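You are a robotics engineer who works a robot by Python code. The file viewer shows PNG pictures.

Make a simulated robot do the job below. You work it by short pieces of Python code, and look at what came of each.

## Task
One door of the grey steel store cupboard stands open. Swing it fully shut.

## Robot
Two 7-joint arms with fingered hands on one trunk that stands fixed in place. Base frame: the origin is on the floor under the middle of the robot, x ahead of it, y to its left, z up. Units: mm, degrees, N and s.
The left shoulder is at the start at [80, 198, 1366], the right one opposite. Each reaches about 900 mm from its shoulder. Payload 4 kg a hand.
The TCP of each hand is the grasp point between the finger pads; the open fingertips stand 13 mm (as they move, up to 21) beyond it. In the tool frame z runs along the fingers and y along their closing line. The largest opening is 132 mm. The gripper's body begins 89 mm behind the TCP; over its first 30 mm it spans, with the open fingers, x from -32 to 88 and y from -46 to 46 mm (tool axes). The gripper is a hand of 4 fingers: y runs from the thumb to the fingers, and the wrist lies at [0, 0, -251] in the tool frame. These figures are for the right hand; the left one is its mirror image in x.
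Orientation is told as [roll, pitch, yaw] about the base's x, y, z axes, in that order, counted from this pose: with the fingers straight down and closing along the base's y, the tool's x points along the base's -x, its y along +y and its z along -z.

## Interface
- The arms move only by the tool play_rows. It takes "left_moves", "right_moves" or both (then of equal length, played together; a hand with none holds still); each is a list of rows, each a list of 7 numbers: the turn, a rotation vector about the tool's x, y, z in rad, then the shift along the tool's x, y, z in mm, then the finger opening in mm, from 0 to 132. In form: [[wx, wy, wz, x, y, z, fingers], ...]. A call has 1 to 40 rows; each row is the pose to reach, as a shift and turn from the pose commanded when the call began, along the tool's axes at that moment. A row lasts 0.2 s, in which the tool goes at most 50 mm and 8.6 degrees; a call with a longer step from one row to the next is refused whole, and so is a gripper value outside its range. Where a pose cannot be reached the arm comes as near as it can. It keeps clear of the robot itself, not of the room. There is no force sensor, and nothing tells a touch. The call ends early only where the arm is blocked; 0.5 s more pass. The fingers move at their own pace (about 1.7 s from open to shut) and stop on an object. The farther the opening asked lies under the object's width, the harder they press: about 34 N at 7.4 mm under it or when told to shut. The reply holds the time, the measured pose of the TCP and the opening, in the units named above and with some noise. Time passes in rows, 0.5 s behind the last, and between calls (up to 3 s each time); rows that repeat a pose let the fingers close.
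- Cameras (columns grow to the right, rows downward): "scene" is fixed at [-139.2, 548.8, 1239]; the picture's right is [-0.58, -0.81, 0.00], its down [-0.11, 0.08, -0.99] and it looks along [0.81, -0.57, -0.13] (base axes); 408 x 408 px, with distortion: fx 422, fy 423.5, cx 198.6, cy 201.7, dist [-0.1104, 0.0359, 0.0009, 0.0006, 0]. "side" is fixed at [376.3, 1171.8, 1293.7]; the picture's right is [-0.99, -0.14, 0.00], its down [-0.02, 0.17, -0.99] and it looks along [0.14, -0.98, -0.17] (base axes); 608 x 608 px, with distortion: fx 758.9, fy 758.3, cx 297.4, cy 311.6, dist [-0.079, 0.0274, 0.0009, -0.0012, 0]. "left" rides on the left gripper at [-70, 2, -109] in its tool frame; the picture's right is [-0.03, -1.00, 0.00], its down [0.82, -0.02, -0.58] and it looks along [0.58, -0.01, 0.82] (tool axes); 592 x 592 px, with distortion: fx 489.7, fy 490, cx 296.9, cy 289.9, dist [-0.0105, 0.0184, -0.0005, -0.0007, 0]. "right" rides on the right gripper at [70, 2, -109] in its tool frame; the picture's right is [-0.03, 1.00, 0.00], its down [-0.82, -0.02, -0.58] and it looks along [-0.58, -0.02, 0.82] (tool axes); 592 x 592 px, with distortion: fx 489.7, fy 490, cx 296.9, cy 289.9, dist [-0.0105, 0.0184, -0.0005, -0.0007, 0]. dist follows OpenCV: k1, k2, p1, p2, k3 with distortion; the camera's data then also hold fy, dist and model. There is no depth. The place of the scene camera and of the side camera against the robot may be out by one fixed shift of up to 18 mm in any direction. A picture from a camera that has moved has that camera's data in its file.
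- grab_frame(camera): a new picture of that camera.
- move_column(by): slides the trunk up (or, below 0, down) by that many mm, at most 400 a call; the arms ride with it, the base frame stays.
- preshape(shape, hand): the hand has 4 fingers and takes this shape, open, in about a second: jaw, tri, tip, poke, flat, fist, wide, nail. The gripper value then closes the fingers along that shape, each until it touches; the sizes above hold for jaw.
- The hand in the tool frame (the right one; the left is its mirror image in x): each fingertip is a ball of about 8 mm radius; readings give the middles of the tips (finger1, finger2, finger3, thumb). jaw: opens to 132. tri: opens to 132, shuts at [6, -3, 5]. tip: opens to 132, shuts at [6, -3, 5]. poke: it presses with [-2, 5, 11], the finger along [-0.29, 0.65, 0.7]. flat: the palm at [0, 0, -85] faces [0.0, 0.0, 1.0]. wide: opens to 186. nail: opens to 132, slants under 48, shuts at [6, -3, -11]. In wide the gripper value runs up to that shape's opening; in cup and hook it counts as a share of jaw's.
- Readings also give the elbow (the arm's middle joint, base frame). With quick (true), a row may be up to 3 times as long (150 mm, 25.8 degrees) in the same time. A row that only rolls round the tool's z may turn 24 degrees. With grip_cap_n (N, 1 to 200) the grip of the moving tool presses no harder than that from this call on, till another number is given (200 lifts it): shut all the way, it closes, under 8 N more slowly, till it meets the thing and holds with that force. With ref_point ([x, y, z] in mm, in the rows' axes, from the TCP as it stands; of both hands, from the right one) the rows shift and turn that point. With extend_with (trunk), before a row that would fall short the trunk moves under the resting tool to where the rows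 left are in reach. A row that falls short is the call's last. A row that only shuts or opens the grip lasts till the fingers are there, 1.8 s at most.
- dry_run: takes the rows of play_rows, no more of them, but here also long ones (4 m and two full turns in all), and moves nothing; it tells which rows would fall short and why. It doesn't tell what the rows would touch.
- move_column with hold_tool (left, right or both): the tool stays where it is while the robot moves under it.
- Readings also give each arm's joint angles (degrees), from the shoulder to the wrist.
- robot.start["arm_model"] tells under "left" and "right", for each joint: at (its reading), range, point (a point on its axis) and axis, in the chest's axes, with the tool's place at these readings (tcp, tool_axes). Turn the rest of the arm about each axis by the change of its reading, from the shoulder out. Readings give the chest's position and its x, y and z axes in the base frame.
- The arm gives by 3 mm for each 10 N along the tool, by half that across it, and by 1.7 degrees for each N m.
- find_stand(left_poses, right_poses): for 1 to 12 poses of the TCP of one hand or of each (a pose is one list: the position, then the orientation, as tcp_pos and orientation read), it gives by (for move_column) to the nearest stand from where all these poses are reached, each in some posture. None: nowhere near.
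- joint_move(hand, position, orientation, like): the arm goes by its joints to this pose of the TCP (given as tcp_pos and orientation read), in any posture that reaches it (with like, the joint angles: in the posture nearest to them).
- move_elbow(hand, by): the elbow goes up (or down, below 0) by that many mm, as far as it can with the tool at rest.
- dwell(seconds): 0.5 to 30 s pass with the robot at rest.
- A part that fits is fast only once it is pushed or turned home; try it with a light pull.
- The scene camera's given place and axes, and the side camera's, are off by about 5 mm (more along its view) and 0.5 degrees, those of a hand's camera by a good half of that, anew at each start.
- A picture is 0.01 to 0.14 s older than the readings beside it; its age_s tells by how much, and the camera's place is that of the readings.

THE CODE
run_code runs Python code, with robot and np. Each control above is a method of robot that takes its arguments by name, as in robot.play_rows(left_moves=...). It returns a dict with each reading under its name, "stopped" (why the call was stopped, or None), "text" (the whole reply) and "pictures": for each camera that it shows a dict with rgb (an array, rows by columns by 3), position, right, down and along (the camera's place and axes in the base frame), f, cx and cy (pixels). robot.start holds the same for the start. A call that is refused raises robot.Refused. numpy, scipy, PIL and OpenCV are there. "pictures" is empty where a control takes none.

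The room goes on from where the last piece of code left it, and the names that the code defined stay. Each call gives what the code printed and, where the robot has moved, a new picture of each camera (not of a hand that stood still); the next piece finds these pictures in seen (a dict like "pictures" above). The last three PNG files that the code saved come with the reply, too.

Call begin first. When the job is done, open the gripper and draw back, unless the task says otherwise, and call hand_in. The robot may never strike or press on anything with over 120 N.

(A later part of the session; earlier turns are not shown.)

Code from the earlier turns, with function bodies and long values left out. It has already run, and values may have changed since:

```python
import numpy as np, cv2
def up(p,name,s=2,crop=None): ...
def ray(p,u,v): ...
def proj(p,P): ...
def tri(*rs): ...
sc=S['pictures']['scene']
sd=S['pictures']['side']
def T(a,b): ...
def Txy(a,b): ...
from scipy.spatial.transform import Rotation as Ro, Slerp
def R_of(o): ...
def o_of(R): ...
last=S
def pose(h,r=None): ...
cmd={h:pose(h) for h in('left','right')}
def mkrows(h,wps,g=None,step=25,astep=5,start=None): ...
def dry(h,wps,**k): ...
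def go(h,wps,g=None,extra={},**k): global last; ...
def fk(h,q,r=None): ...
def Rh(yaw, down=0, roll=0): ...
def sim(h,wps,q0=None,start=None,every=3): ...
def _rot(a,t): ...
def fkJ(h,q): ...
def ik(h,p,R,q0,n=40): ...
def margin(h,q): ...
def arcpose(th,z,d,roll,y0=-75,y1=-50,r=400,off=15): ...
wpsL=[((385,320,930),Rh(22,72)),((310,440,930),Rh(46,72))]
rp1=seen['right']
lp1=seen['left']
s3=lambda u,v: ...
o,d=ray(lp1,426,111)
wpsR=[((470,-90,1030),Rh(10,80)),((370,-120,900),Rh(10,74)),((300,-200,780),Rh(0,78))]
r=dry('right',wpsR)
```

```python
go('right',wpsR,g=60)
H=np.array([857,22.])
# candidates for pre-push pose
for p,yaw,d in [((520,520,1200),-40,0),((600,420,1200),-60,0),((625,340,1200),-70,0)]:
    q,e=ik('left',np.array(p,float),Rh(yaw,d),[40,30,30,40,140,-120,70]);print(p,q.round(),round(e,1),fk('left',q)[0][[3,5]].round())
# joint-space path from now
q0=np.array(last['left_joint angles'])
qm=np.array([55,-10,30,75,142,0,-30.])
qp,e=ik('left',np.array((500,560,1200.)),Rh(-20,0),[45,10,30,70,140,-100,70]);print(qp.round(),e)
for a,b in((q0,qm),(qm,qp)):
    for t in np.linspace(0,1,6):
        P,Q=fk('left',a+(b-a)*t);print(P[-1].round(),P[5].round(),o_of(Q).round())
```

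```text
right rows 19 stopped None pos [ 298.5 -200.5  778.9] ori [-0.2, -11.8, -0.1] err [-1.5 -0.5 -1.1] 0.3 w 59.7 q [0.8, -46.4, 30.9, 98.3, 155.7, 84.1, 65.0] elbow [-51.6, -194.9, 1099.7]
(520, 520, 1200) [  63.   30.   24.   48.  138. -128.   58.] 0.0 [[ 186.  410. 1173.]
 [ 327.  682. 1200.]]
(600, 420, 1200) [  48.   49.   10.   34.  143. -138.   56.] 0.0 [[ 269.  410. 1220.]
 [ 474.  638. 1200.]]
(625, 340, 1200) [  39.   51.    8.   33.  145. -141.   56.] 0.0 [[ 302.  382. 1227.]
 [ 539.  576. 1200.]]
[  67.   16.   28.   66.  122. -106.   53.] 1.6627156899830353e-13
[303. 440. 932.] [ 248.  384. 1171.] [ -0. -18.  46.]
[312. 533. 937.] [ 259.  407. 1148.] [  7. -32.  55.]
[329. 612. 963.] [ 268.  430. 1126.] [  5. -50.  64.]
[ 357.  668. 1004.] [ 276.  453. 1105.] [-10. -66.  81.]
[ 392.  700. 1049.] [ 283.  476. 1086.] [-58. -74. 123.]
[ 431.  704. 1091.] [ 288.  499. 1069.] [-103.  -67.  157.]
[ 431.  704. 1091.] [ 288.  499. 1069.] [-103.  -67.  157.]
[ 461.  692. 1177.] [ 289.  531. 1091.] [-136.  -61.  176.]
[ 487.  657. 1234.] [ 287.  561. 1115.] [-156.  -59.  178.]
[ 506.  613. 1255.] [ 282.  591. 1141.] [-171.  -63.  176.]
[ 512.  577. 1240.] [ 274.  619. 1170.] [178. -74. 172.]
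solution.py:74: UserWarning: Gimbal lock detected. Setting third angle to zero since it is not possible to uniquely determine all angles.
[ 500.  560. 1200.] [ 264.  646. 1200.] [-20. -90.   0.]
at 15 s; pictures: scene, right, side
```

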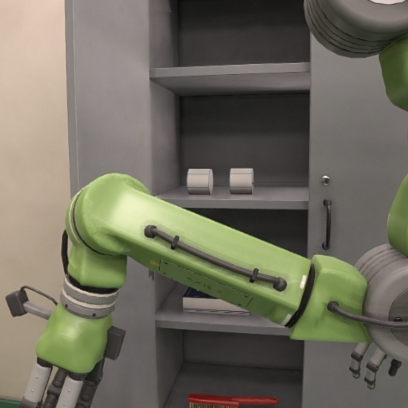

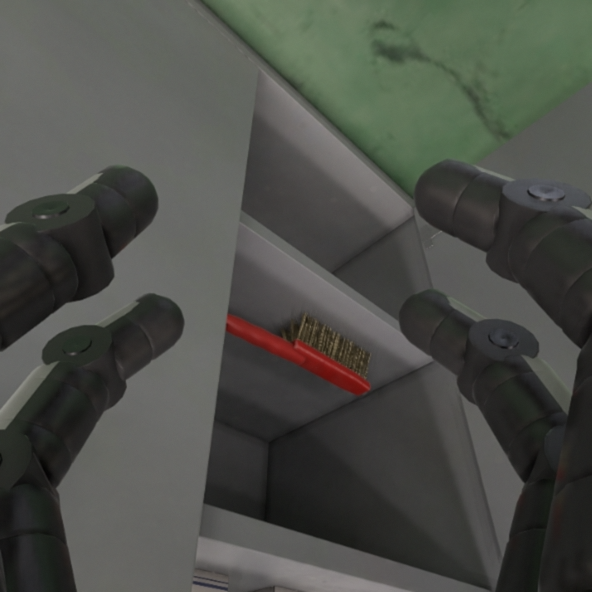

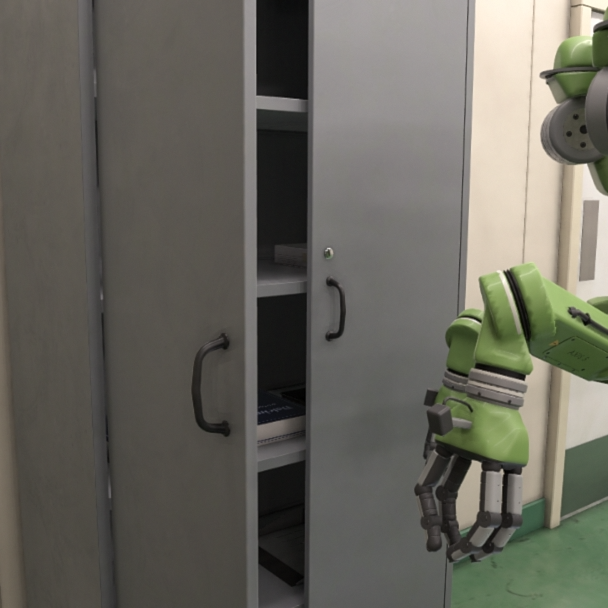

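```python
import warnings; warnings.filterwarnings('ignore')
def jm(h,q):
    global last
    P,Q=fk(h,q)
    Q=Ro.from_matrix(Q).as_matrix()
    o=o_of(Q)
    assert np.abs(R_of(o)-Q).max()<1e-2
    r=robot.joint_move(hand=h,position=[float(x) for x in P[-1]],orientation=[float(x) for x in o],like=[float(x) for x in q]);last=r
    cmd[h]=(P[-1],Q)
    print(r['stopped'],P[-1].round(),r[h+'_tcp_pos'],r[h+'_orientation'],r[h+'_joint angles'])
    return r
jm('left',np.array([62,-12,30,75,135,-30,-15.]))
```

```text
Traceback (most recent call last):
  File "code10", line 13, in <module>
    jm('left',np.array([62,-12,30,75,135,-30,-15.]))
    ~~^^^^^^^^^^^^^^^^^^^^^^^^^^^^^^^^^^^^^^^^^^^^^^
  File "code10", line 9, in jm
    r=robot.joint_move(hand=h,position=[float(x) for x in P[-1]],orientation=[float(x) for x in o],like=[float(x) for x in q]);last=r
Refused: it found no way there; nothing moved
at 15 s; pictures: scene, side
```

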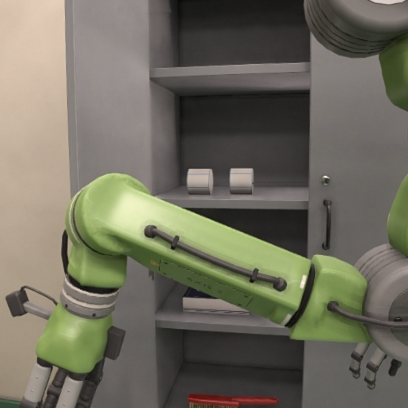

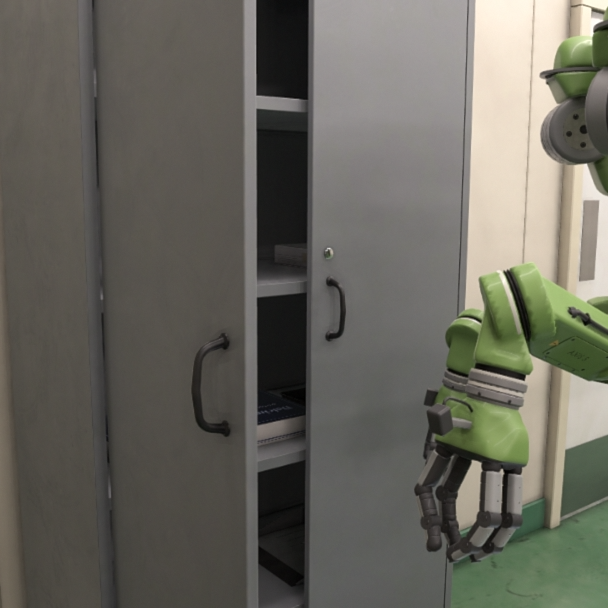

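```python
def jpath(h,qa,qb,n):
    out=[]
    for t in np.linspace(0,1,n+1)[1:]:
        P,Q=fk(h,qa+(qb-qa)*t);out.append((P[-1],Ro.from_matrix(Q).as_matrix()))
    return out
q0=np.array(last['left_joint angles'])
q1=np.array([58,-15,32,78,140,35,-70.])
w=jpath('left',q0,q1,10)
print([x[0].round() for x in w])
r=dry('left',w,step=35,astep=7)
if 'short' not in r['text']:
    go('left',w,step=35,astep=7)
```

```text
[array([301., 476., 927.]), array([300., 511., 925.]), array([300., 544., 926.]), array([300., 576., 929.]), array([301., 605., 934.]), array([304., 633., 941.]), array([307., 658., 949.]), array([312., 680., 958.]), array([318., 700., 968.]), array([325., 717., 978.])]
11 every row is in reach
left fingertips at the last pose, as now bent (base frame): [[314.0, 733.0, 995.0], [308.0, 721.0, 962.0], [333.0, 713.0, 960.0], [339.0, 725.0, 993.0]]
left rows 11 stopped None pos [323.8 714.9 980.5] ori [11.2, -68.8, 62.2] err [-1.  -2.4  2.2] 0.2 w 10.5 q [58.3, -10.5, 20.3, 88.0, 142.0, 37.8, -73.9] elbow [100.1, 226.5, 1060.8]
at 18 s; pictures: scene, left, side
```

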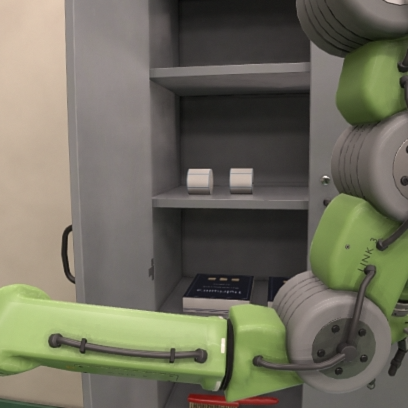

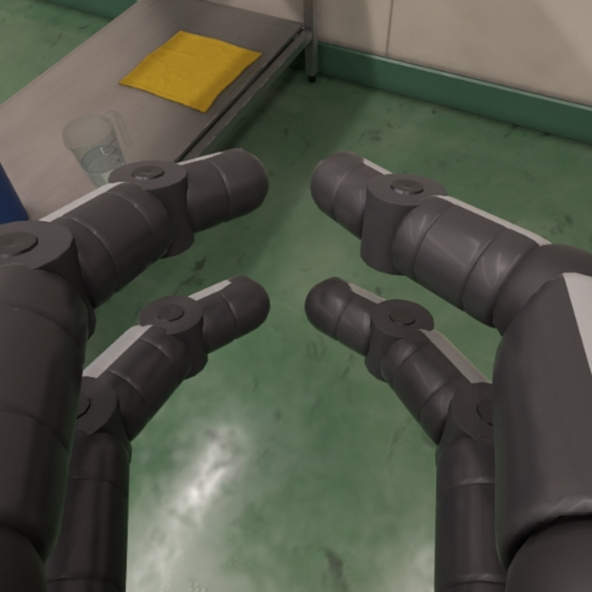

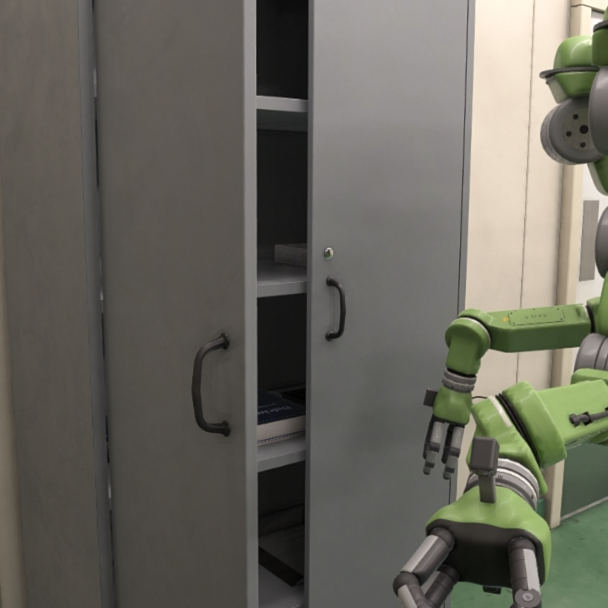

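```python
lp2=seen['left']
print(lp2['position'],lp2['along'])
for uv in [(312,80),(590,142),(305,35),(180,160),(0,105),(97,170),(20,215)]:
    o,d=ray(lp2,*uv);print(uv,[(o+d*(z-o[2])/d[2]).round() for z in (0,170)])
up(lp2,'l2.png',2)
```

```text
[ 305.7  639.1 1083.7] [ 0.1246  0.5453 -0.8289]
(312, 80) [array([ 796., 2241.,    0.]), array([ 719., 1989.,  170.])]
(590, 142) [array([1531., 1601.,    0.]), array([1339., 1450.,  170.])]
(305, 35) [array([ 864., 2548.,    0.]), array([ 776., 2249.,  170.])]
(180, 160) [array([ 251., 1970.,    0.]), array([ 260., 1761.,  170.])]
(0, 105) [array([-346., 2502.,    0.]), array([-243., 2210.,  170.])]
(97, 170) [array([ -18., 2015.,    0.]), array([  33., 1799.,  170.])]
(20, 215) [array([-262., 1890.,    0.]), array([-173., 1694.,  170.])]
at 18 s; pictures: l2.png
```

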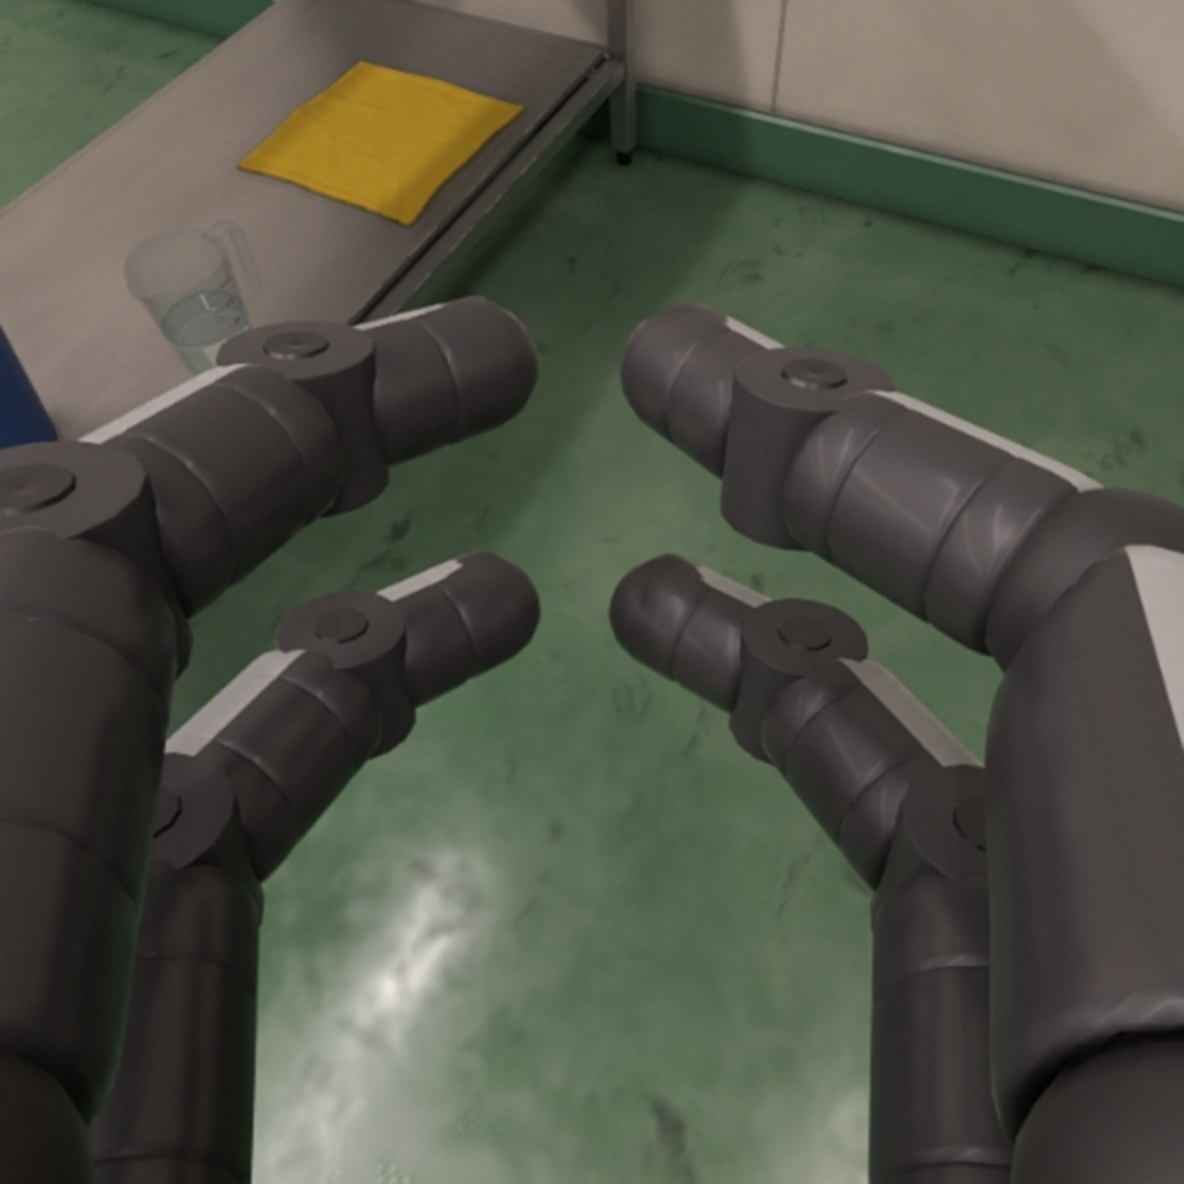

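```python
q0=np.array(last['left_joint angles'])
q2=np.array([62,-6,22,84,138,-45,-5.])
print([x[0].round() for x in jpath('left',q0,q2,6)])
try:
    jm('left',q2)
except robot.Refused as e:
    print('refused',e)
    w=jpath('left',q0,q2,12)
    dry('left',w,step=35,astep=7)
```

```text
[array([ 340.,  729., 1032.]), array([ 362.,  729., 1082.]), array([ 384.,  717., 1127.]), array([ 407.,  694., 1166.]), array([ 427.,  662., 1195.]), array([ 445.,  624., 1214.])]
None [ 445.  624. 1214.] [446.3, 624.1, 1214.5] [-168.4, -59.2, -167.0] [62.6, -7.3, 24.9, 82.8, 137.6, -45.2, -4.2]
at 20 s; pictures: scene, left, side
```

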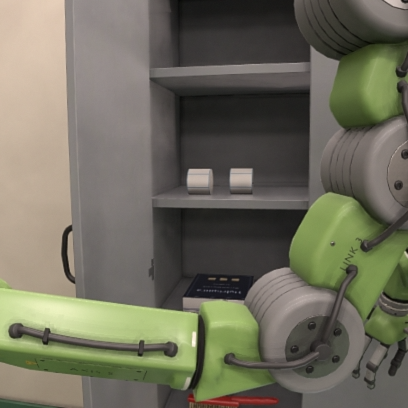

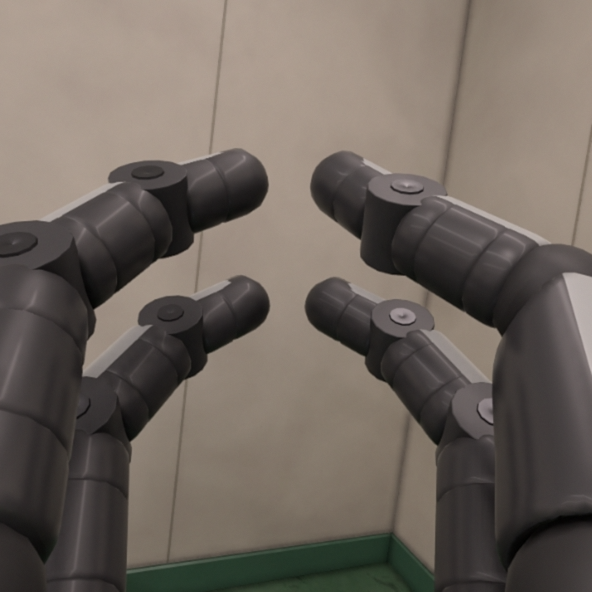

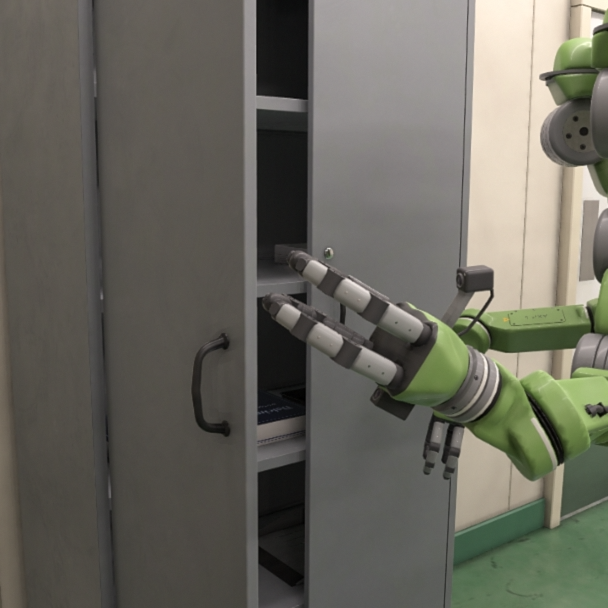

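```python
w=[((510,560,1220),Rh(-20,0)),((580,460,1220),Rh(-62,0))]
r=dry('left',w)
if 'short' not in r['text']:
    go('left',w,g=0,extra={'grip_cap_n':15})
print(last['left_fingertips'])
```

```text
20 every row is in reach
left fingertips at the last pose, as now bent (base frame): [[594.0, 462.0, 1238.0], [594.0, 462.0, 1202.0], [571.0, 450.0, 1202.0], [571.0, 450.0, 1238.0]]
left rows 20 stopped None pos [ 580.3  459.7 1220.3] ori [-14.3, -89.9, -47.7] err [ 0.3 -0.3  0.3] 0.1 w 0.0 q [51.8, 57.1, 10.1, 22.3, 151.9, -150.5, 61.6] elbow [271.4, 439.9, 1260.1]
[[-17.8, 5.3, 5.5], [17.9, 5.3, 4.4], [17.5, -5.2, 4.4], [-18.2, -4.8, 4.8]]
at 25 s; pictures: scene, left, side
```

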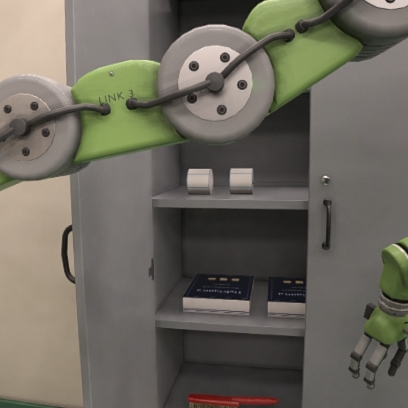

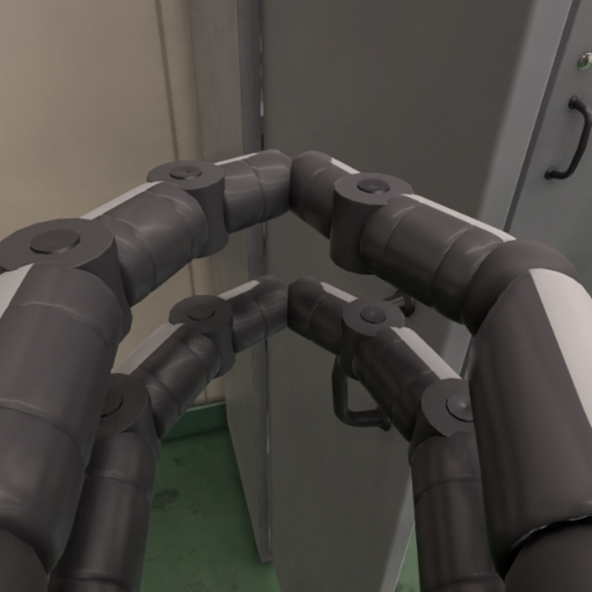

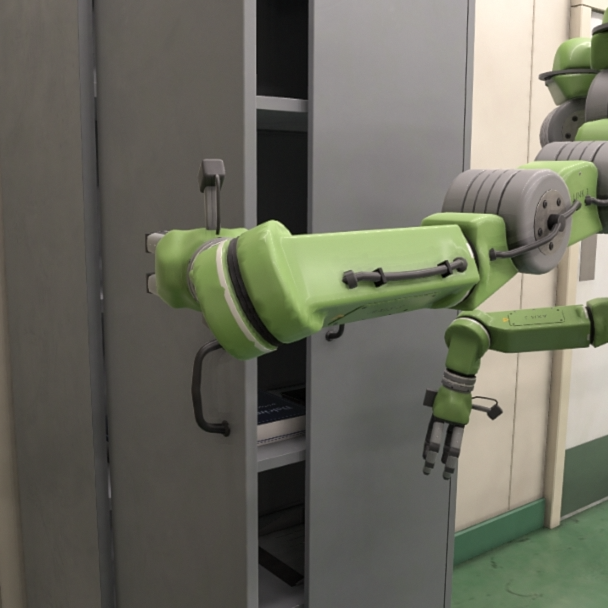

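```python
lp3=seen['left'];up(lp3,'l3.png',2)
d2=lambda u,v:ray(sd,(u+.5)/2-.5,(v+.5)/2-.5)
def xy(*rs):
    A=np.zeros((2,2));b=np.zeros(2)
    for o,d in rs:
        e=d[:2]/np.linalg.norm(d[:2]);M=np.eye(2)-np.outer(e,e);A+=M;b+=M@o[:2]
    P=np.linalg.solve(A,b)
    return P.round(1),[round(float(np.cross(d[:2]/np.linalg.norm(d[:2]),P-o[:2])),1) for o,d in rs]
print('hinge gap',xy(ray(lp3,262,120),d2(203,600)),xy(ray(lp3,262,120),d2(203,600),ray(rp1,380,394)))
print('inner hinge',xy(ray(rp1,380,394),s3(458,808)))
print('outer edge',xy(ray(lp3,510,90),s3(213,600),d2(489,600)))
print('inner edge',xy(ray(lp3,545,90),s3(238,600),d2(515,600)))
print('lock',tri(ray(lp3,586,62),s3(977,541),d2(657,506)))
print('rh top',tri(ray(lp3,574,102),s3(982,607),d2(660,563)))
print('lh top',tri(ray(lp3,405,303),d2(450,682),s3(222,682)))
o,d=ray(lp3,266,560);print([(o+d*(z-o[2])/d[2]).round() for z in (0,30,60)])
```

```text
hinge gap (array([865.7,  10.8]), [-0.0, 0.0]) (array([854.5,  32.7]), [1.9, -1.9, -0.3])
inner hinge (array([816.6,  20.4]), [0.0, -0.0])
outer edge (array([556. , 320.2]), [4.0, 0.6, -4.2])
inner edge (array([542.7, 310.4]), [3.8, 0.7, -4.1])
lock (array([ 522.4, -306.8, 1157.2]), [5.3, 1.1, 4.9])
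rh top (array([ 520. , -313.8, 1101.1]), [5.4, 0.3, 5.5])
lh top (array([ 585.2,  304.3, 1102.3]), [4.6, 3.9, 5.7])
[array([861.,  31.,   0.]), array([854.,  43.,  30.]), array([846.,  56.,  60.])]
at 25 s; pictures: l3.png
```

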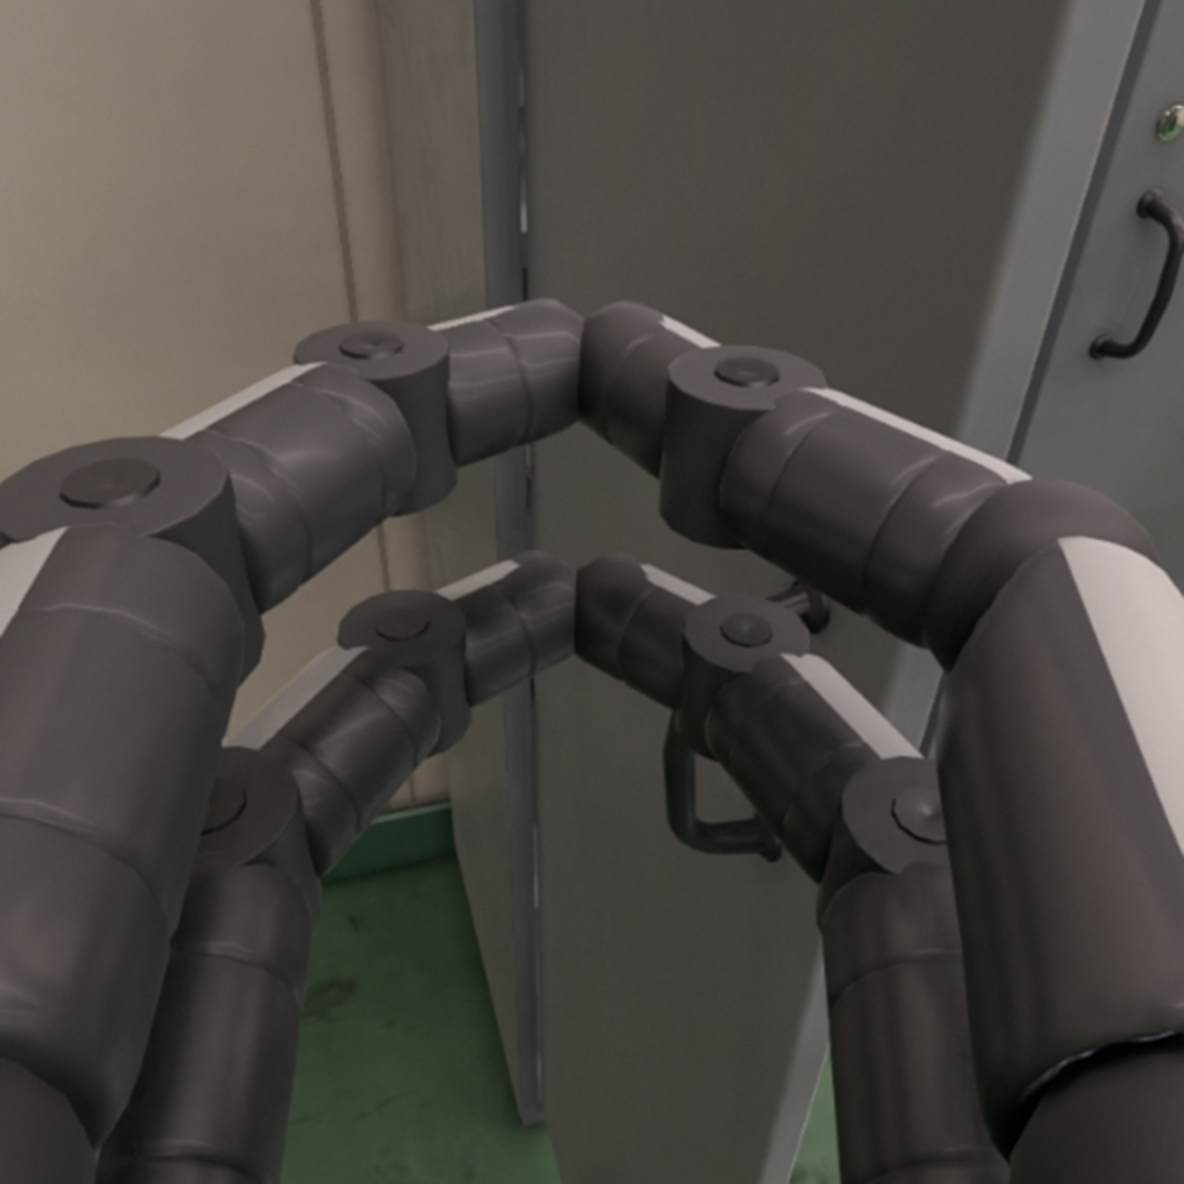

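```python
H=np.array([856,17.])
def ap(th,off=14,r=370,z=1220):
    t=np.radians(th)
    return np.r_[H+r*np.array([np.cos(t),np.sin(t)])+off*np.array([np.sin(t),-np.cos(t)]),z],Rh(np.interp(th,[134,165,222],[-74,-70,-48]),0)
print(ap(134.7)[0],ap(222)[0])
allw=[ap(134.7,45)]+[ap(t) for t in np.linspace(134.7,222,14)]
r=dry('left',allw,step=45)
if 'short' not in r['text']:
    go('left',[ap(134.7,45)],step=15)
    go('left',[ap(t) for t in np.linspace(134.7,155,5)],step=7)
```

```text
[ 605.69515259  289.84333117 1220.        ] [ 571.66858608 -220.1742968  1220.        ]
18 every row is in reach
left fingertips at the last pose, as now bent (base frame): [[579.0, -220.0, 1238.0], [579.0, -220.0, 1202.0], [571.0, -227.0, 1202.0], [571.0, -227.0, 1238.0]]
left rows 11 stopped None pos [ 629.7  311.6 1219.1] ori [-96.8, -89.6, 22.9] err [ 2.  -0.  -0.9] 0.4 w 0.0 q [36.7, 45.4, 19.2, 30.7, 148.2, -142.9, 62.1] elbow [310.5, 369.1, 1227.5]
left rows 25 stopped None pos [ 526.4  188.1 1217.4] ori [-47.6, -89.9, -23.8] err [-0.2  2.  -2.6] 0.1 w 0.0 q [31.9, -0.1, 42.8, 73.6, 141.1, -127.3, 72.1] elbow [200.6, 275.0, 1114.2]
at 34 s; pictures: scene, left, side
```

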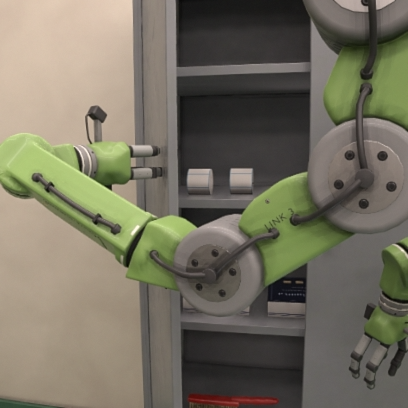

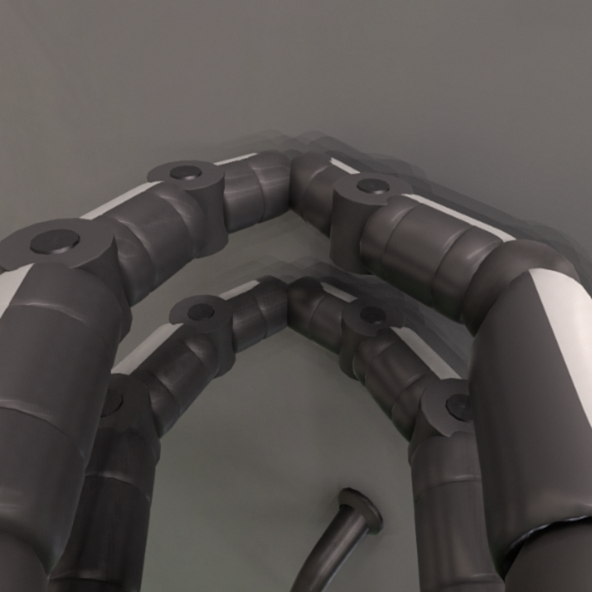

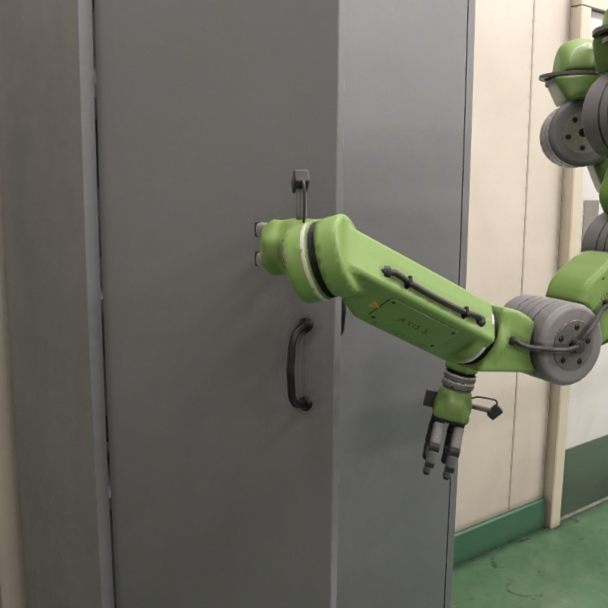

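```python
print('edge',xy(ray(seen['scene'],167,150),ray(seen['side'],337,200)))
go('left',[ap(t) for t in np.linspace(155,192,9)[1:]],step=10)
```

```text
edge (array([465.8, 183.2]), [0.0, -0.0])
left rows 24 stopped None pos [ 490.   -45.2 1219.8] ori [55.7, -89.8, -115.4] err [-1.2  1.  -0.2] 0.2 w 0.0 q [-5.3, -28.1, 46.2, 104.6, 88.6, -71.5, 57.8] elbow [86.2, 197.6, 1084.1]
at 39 s; pictures: scene, left, side
```

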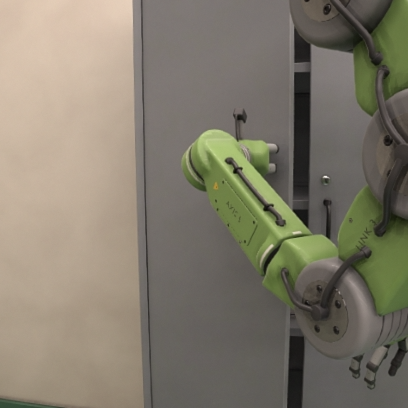

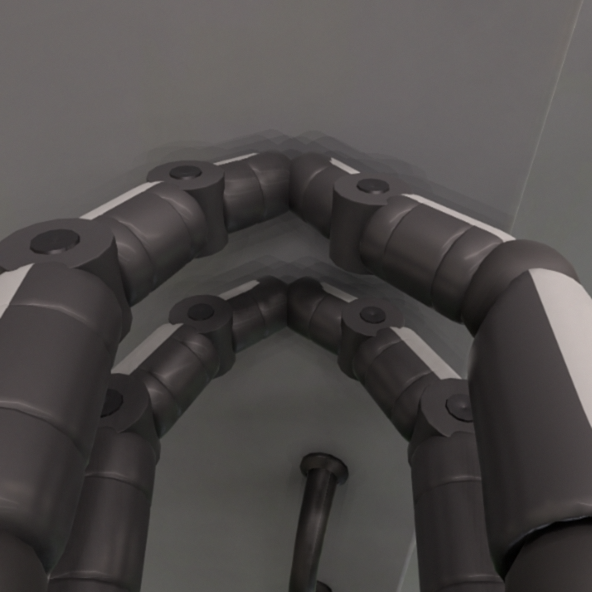

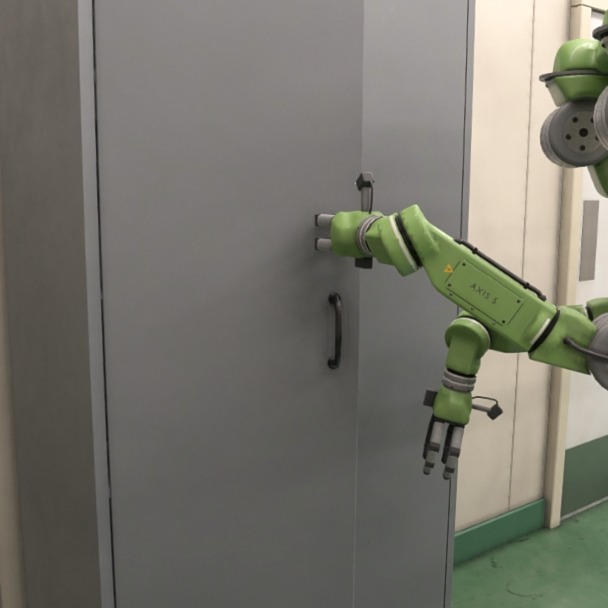

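```python
print('edge',xy(ray(seen['scene'],294,100),ray(seen['side'],363,120),ray(seen['left'],550,100)))
print('handle',tri(ray(seen['left'],324,468),ray(seen['side'],333,297)))
go('left',[ap(t) for t in np.linspace(192,217,7)[1:]],step=8)
```

```text
edge (array([ 446.9, -102.4]), [-0.0, -2.9, 2.9])
handle (array([ 490.6,  -73.7, 1101.8]), [4.0, 4.0])
left rows 24 stopped None pos [ 552.7 -194.  1221.5] ori [-27.0, -89.9, -22.9] err [0.6 0.5 1.5] 0.1 w 0.0 q [-32.6, -13.8, 48.3, 85.3, 42.3, -39.7, 72.9] elbow [151.3, 152.1, 1099.5]
at 45 s; pictures: scene, left, side
```

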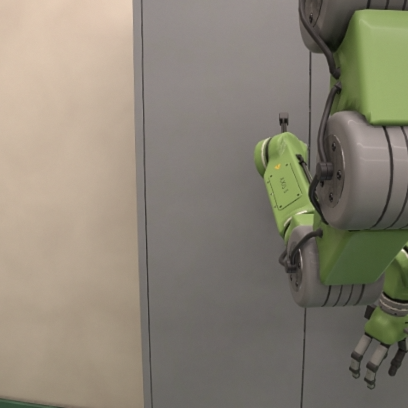

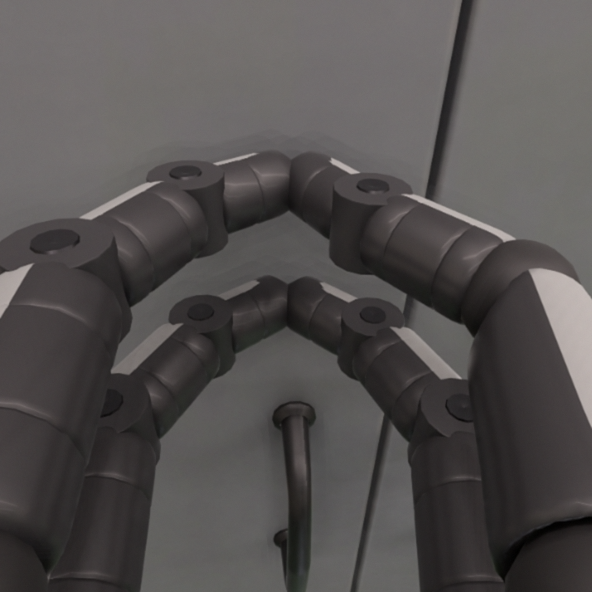

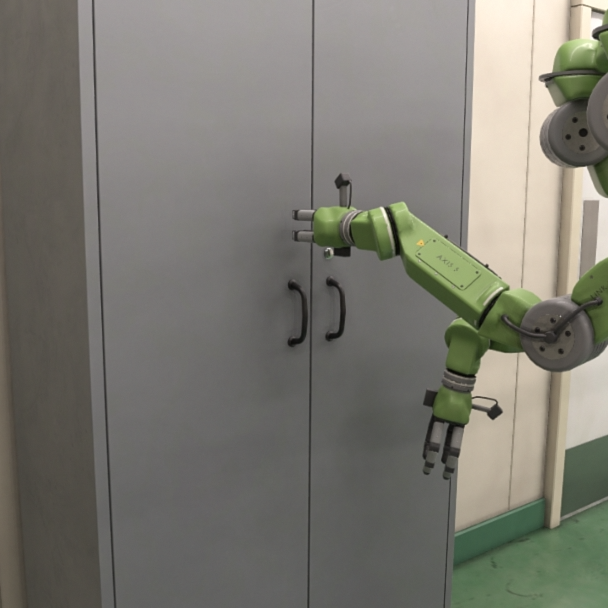

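```python
lp4=seen['left'];sd4=seen['side'];sc4=seen['scene']
print('left handle top',tri(ray(lp4,294,415),ray(sd4,291.5,285)))
print('left handle bot',tri(ray(lp4,284,539),ray(sd4,291,342)))
print('seam',xy(ray(lp4,445,100),ray(sd4,312,150),ray(sc4,303,370)))
print('TCP',last['left_tcp_pos'])
up(sd4,'s4.png',5,(250,170,400,380));up(lp4,'l4.png',2)
```

```text
left handle top (array([ 587.9, -236.9, 1098.4]), [1.2, 1.2])
left handle bot (array([ 587.4, -230.2,  989.5]), [1.8, 1.8])
seam (array([ 560.3, -295.7]), [-4.8, 2.5, 2.6])
TCP [552.7, -194.0, 1221.5]
at 45 s; pictures: s4.png, l4.png
```

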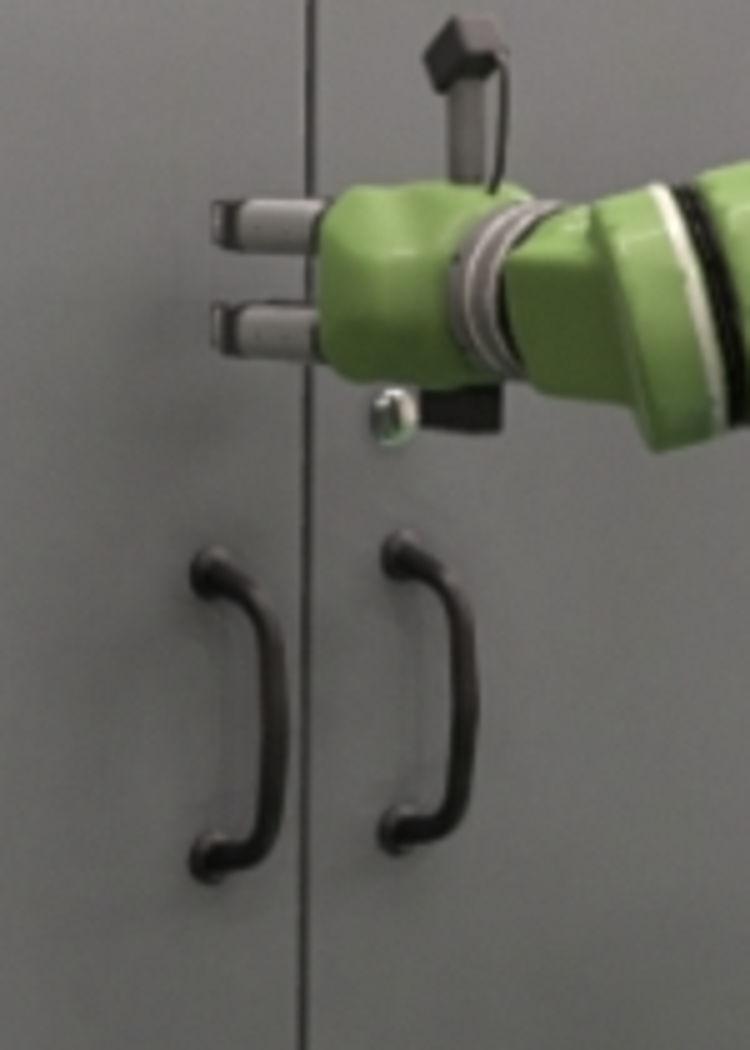

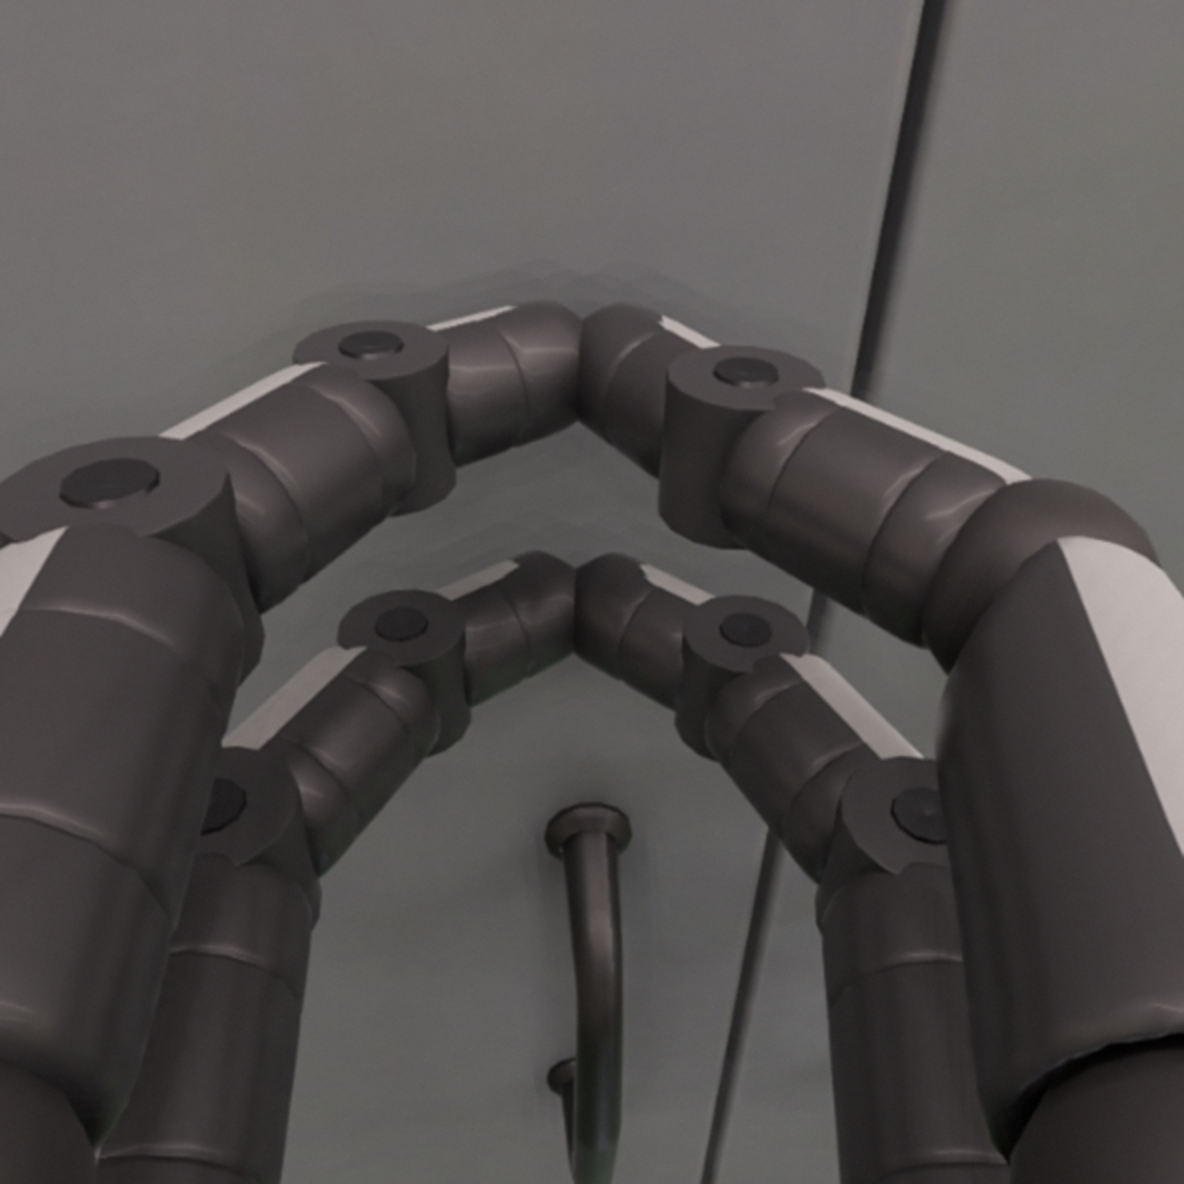

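```python
ref=sd4['rgb'].astype(np.float32).mean(2)
def shift(img,box=(280,275,312,352)):
    x0,y0,x1,y1=box;a=ref[y0:y1,x0:x1].copy();b=img.astype(np.float32).mean(2)[y0:y1,x0:x1].copy()
    W=np.eye(2,3,dtype=np.float32)
    cc,W=cv2.findTransformECC(a,b,W,cv2.MOTION_TRANSLATION,(3,50,1e-5),None,3)
    return W[:,2].round(2)
p0=cmd['left'][0].copy();Rp=Rh(-47,0);n=Rp[:,2]
lags=[]
for s in [18,21,24,27,30,33,36,39,42,45,48]:
    rows,end=mkrows('left',[(p0+n*s,Rp)],step=4,astep=1)
    r=robot.play_rows(left_moves=rows+[rows[-1]]);last=r;cmd['left']=end
    lag=float((end[0]-np.array(r['left_tcp_pos']))@n)
    pic=r['pictures'].get('side') or robot.grab_frame(camera='side')['pictures']['side']
    print(s,'lag',round(lag,1),r['left_tcp_pos'],r['stopped'],'handle shift px',shift(pic['rgb']),'tips z',[t[2] for t in r['left_fingertips']],r['left_width'])
    lags.append(lag)
    if r['stopped'] or lag-lags[0]>3.0: break
```

```text
18 lag 0.2 [563.3, -208.4, 1220.6] None handle shift px [ 0.03 -0.02] tips z [5.5, 4.4, 4.4, 4.8] 0.0
21 lag 0.2 [566.2, -209.8, 1221.6] None handle shift px [ 0.01 -0.07] tips z [5.5, 4.4, 4.4, 4.8] 0.0
24 lag 1.6 [567.4, -210.8, 1219.6] None handle shift px [ 0.02 -0.07] tips z [5.5, 4.4, 4.4, 4.8] 0.0
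27 lag -0.2 [569.8, -215.1, 1221.0] None handle shift px [ 0.02 -0.07] tips z [5.5, 4.4, 4.4, 4.8] 0.0
30 lag -0.8 [574.0, -216.1, 1219.3] None handle shift px [ 0.03 -0.1 ] tips z [5.5, 4.4, 4.4, 4.8] 0.0
33 lag 1.4 [572.6, -218.5, 1219.8] None handle shift px [ 0.01 -0.11] tips z [5.5, 4.4, 4.4, 4.8] 0.0
36 lag 4.4 [572.7, -218.5, 1219.8] None handle shift px [ 0.03 -0.12] tips z [5.5, 4.4, 4.4, 4.8] 0.0
at 50 s; pictures: scene, left, side
```

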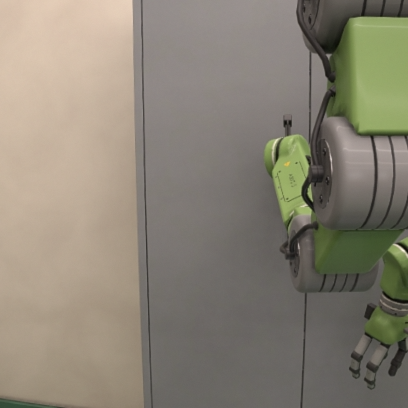

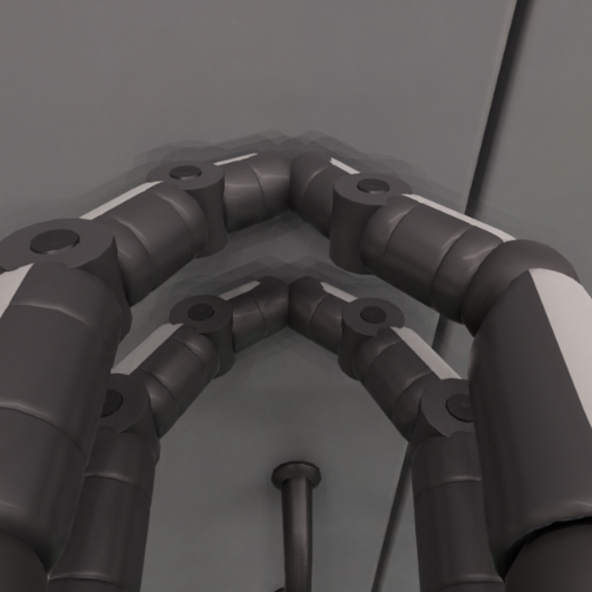

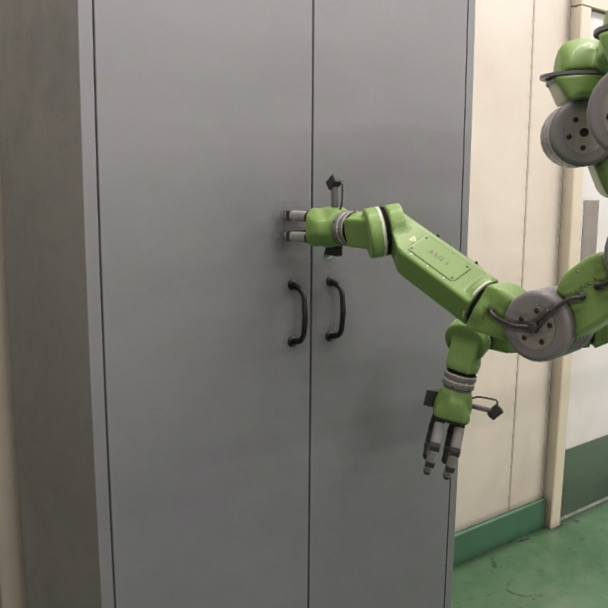

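```python
go('left',[(p0-n*60,Rp)],step=12)
w=[((460,-60,1200),Rh(-50,0))]
r=dry('left',w)
if 'short' not in r['text']:
    go('left',w,g=132,step=12)
go('right',[cmd['right']],g=132)
last=robot.dwell(seconds=4)
lp5=robot.grab_frame(camera='left')['pictures']['left'];sd5=robot.grab_frame(camera='side')['pictures']['side']
print('handle shift',shift(sd5['rgb']),last['left_width'],last['right_width'])
up(lp5,'l5.png',2)
```

```text
left rows 9 stopped None pos [ 511.  -150.8 1220.4] ori [-27.4, -89.8, -19.5] err [-0.2 -0.2  0.4] 0.2 w 0.0 q [-32.4, -27.1, 51.8, 96.1, 36.9, -39.4, 77.5] elbow [98.6, 183.1, 1097.8]
5 every row is in reach
left fingertips at the last pose, as now bent (base frame): [[467.0, -61.0, 1218.0], [467.0, -61.0, 1182.0], [459.0, -67.0, 1182.0], [459.0, -67.0, 1218.0]]
left rows 9 stopped None pos [ 461.2  -60.8 1201.6] ori [-55.1, -89.9, 4.9] err [ 1.2 -0.8  1.6] 0.2 w 131.7 q [-16.5, -40.0, 44.6, 113.4, 67.8, -49.8, 57.1] elbow [24.2, 213.8, 1089.9]
right rows 1 stopped None pos [ 298.  -201.5  780.2] ori [-0.2, -11.8, -0.1] err [-2.  -1.5  0.2] 0.3 w 132.2 q [0.8, -47.4, 32.4, 98.2, 155.4, 84.8, 64.7] elbow [-52.1, -196.2, 1098.6]
handle shift [-0.01  0.23] 131.7 132.2
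at 61 s; pictures: scene, right, left, side, l5.png
```

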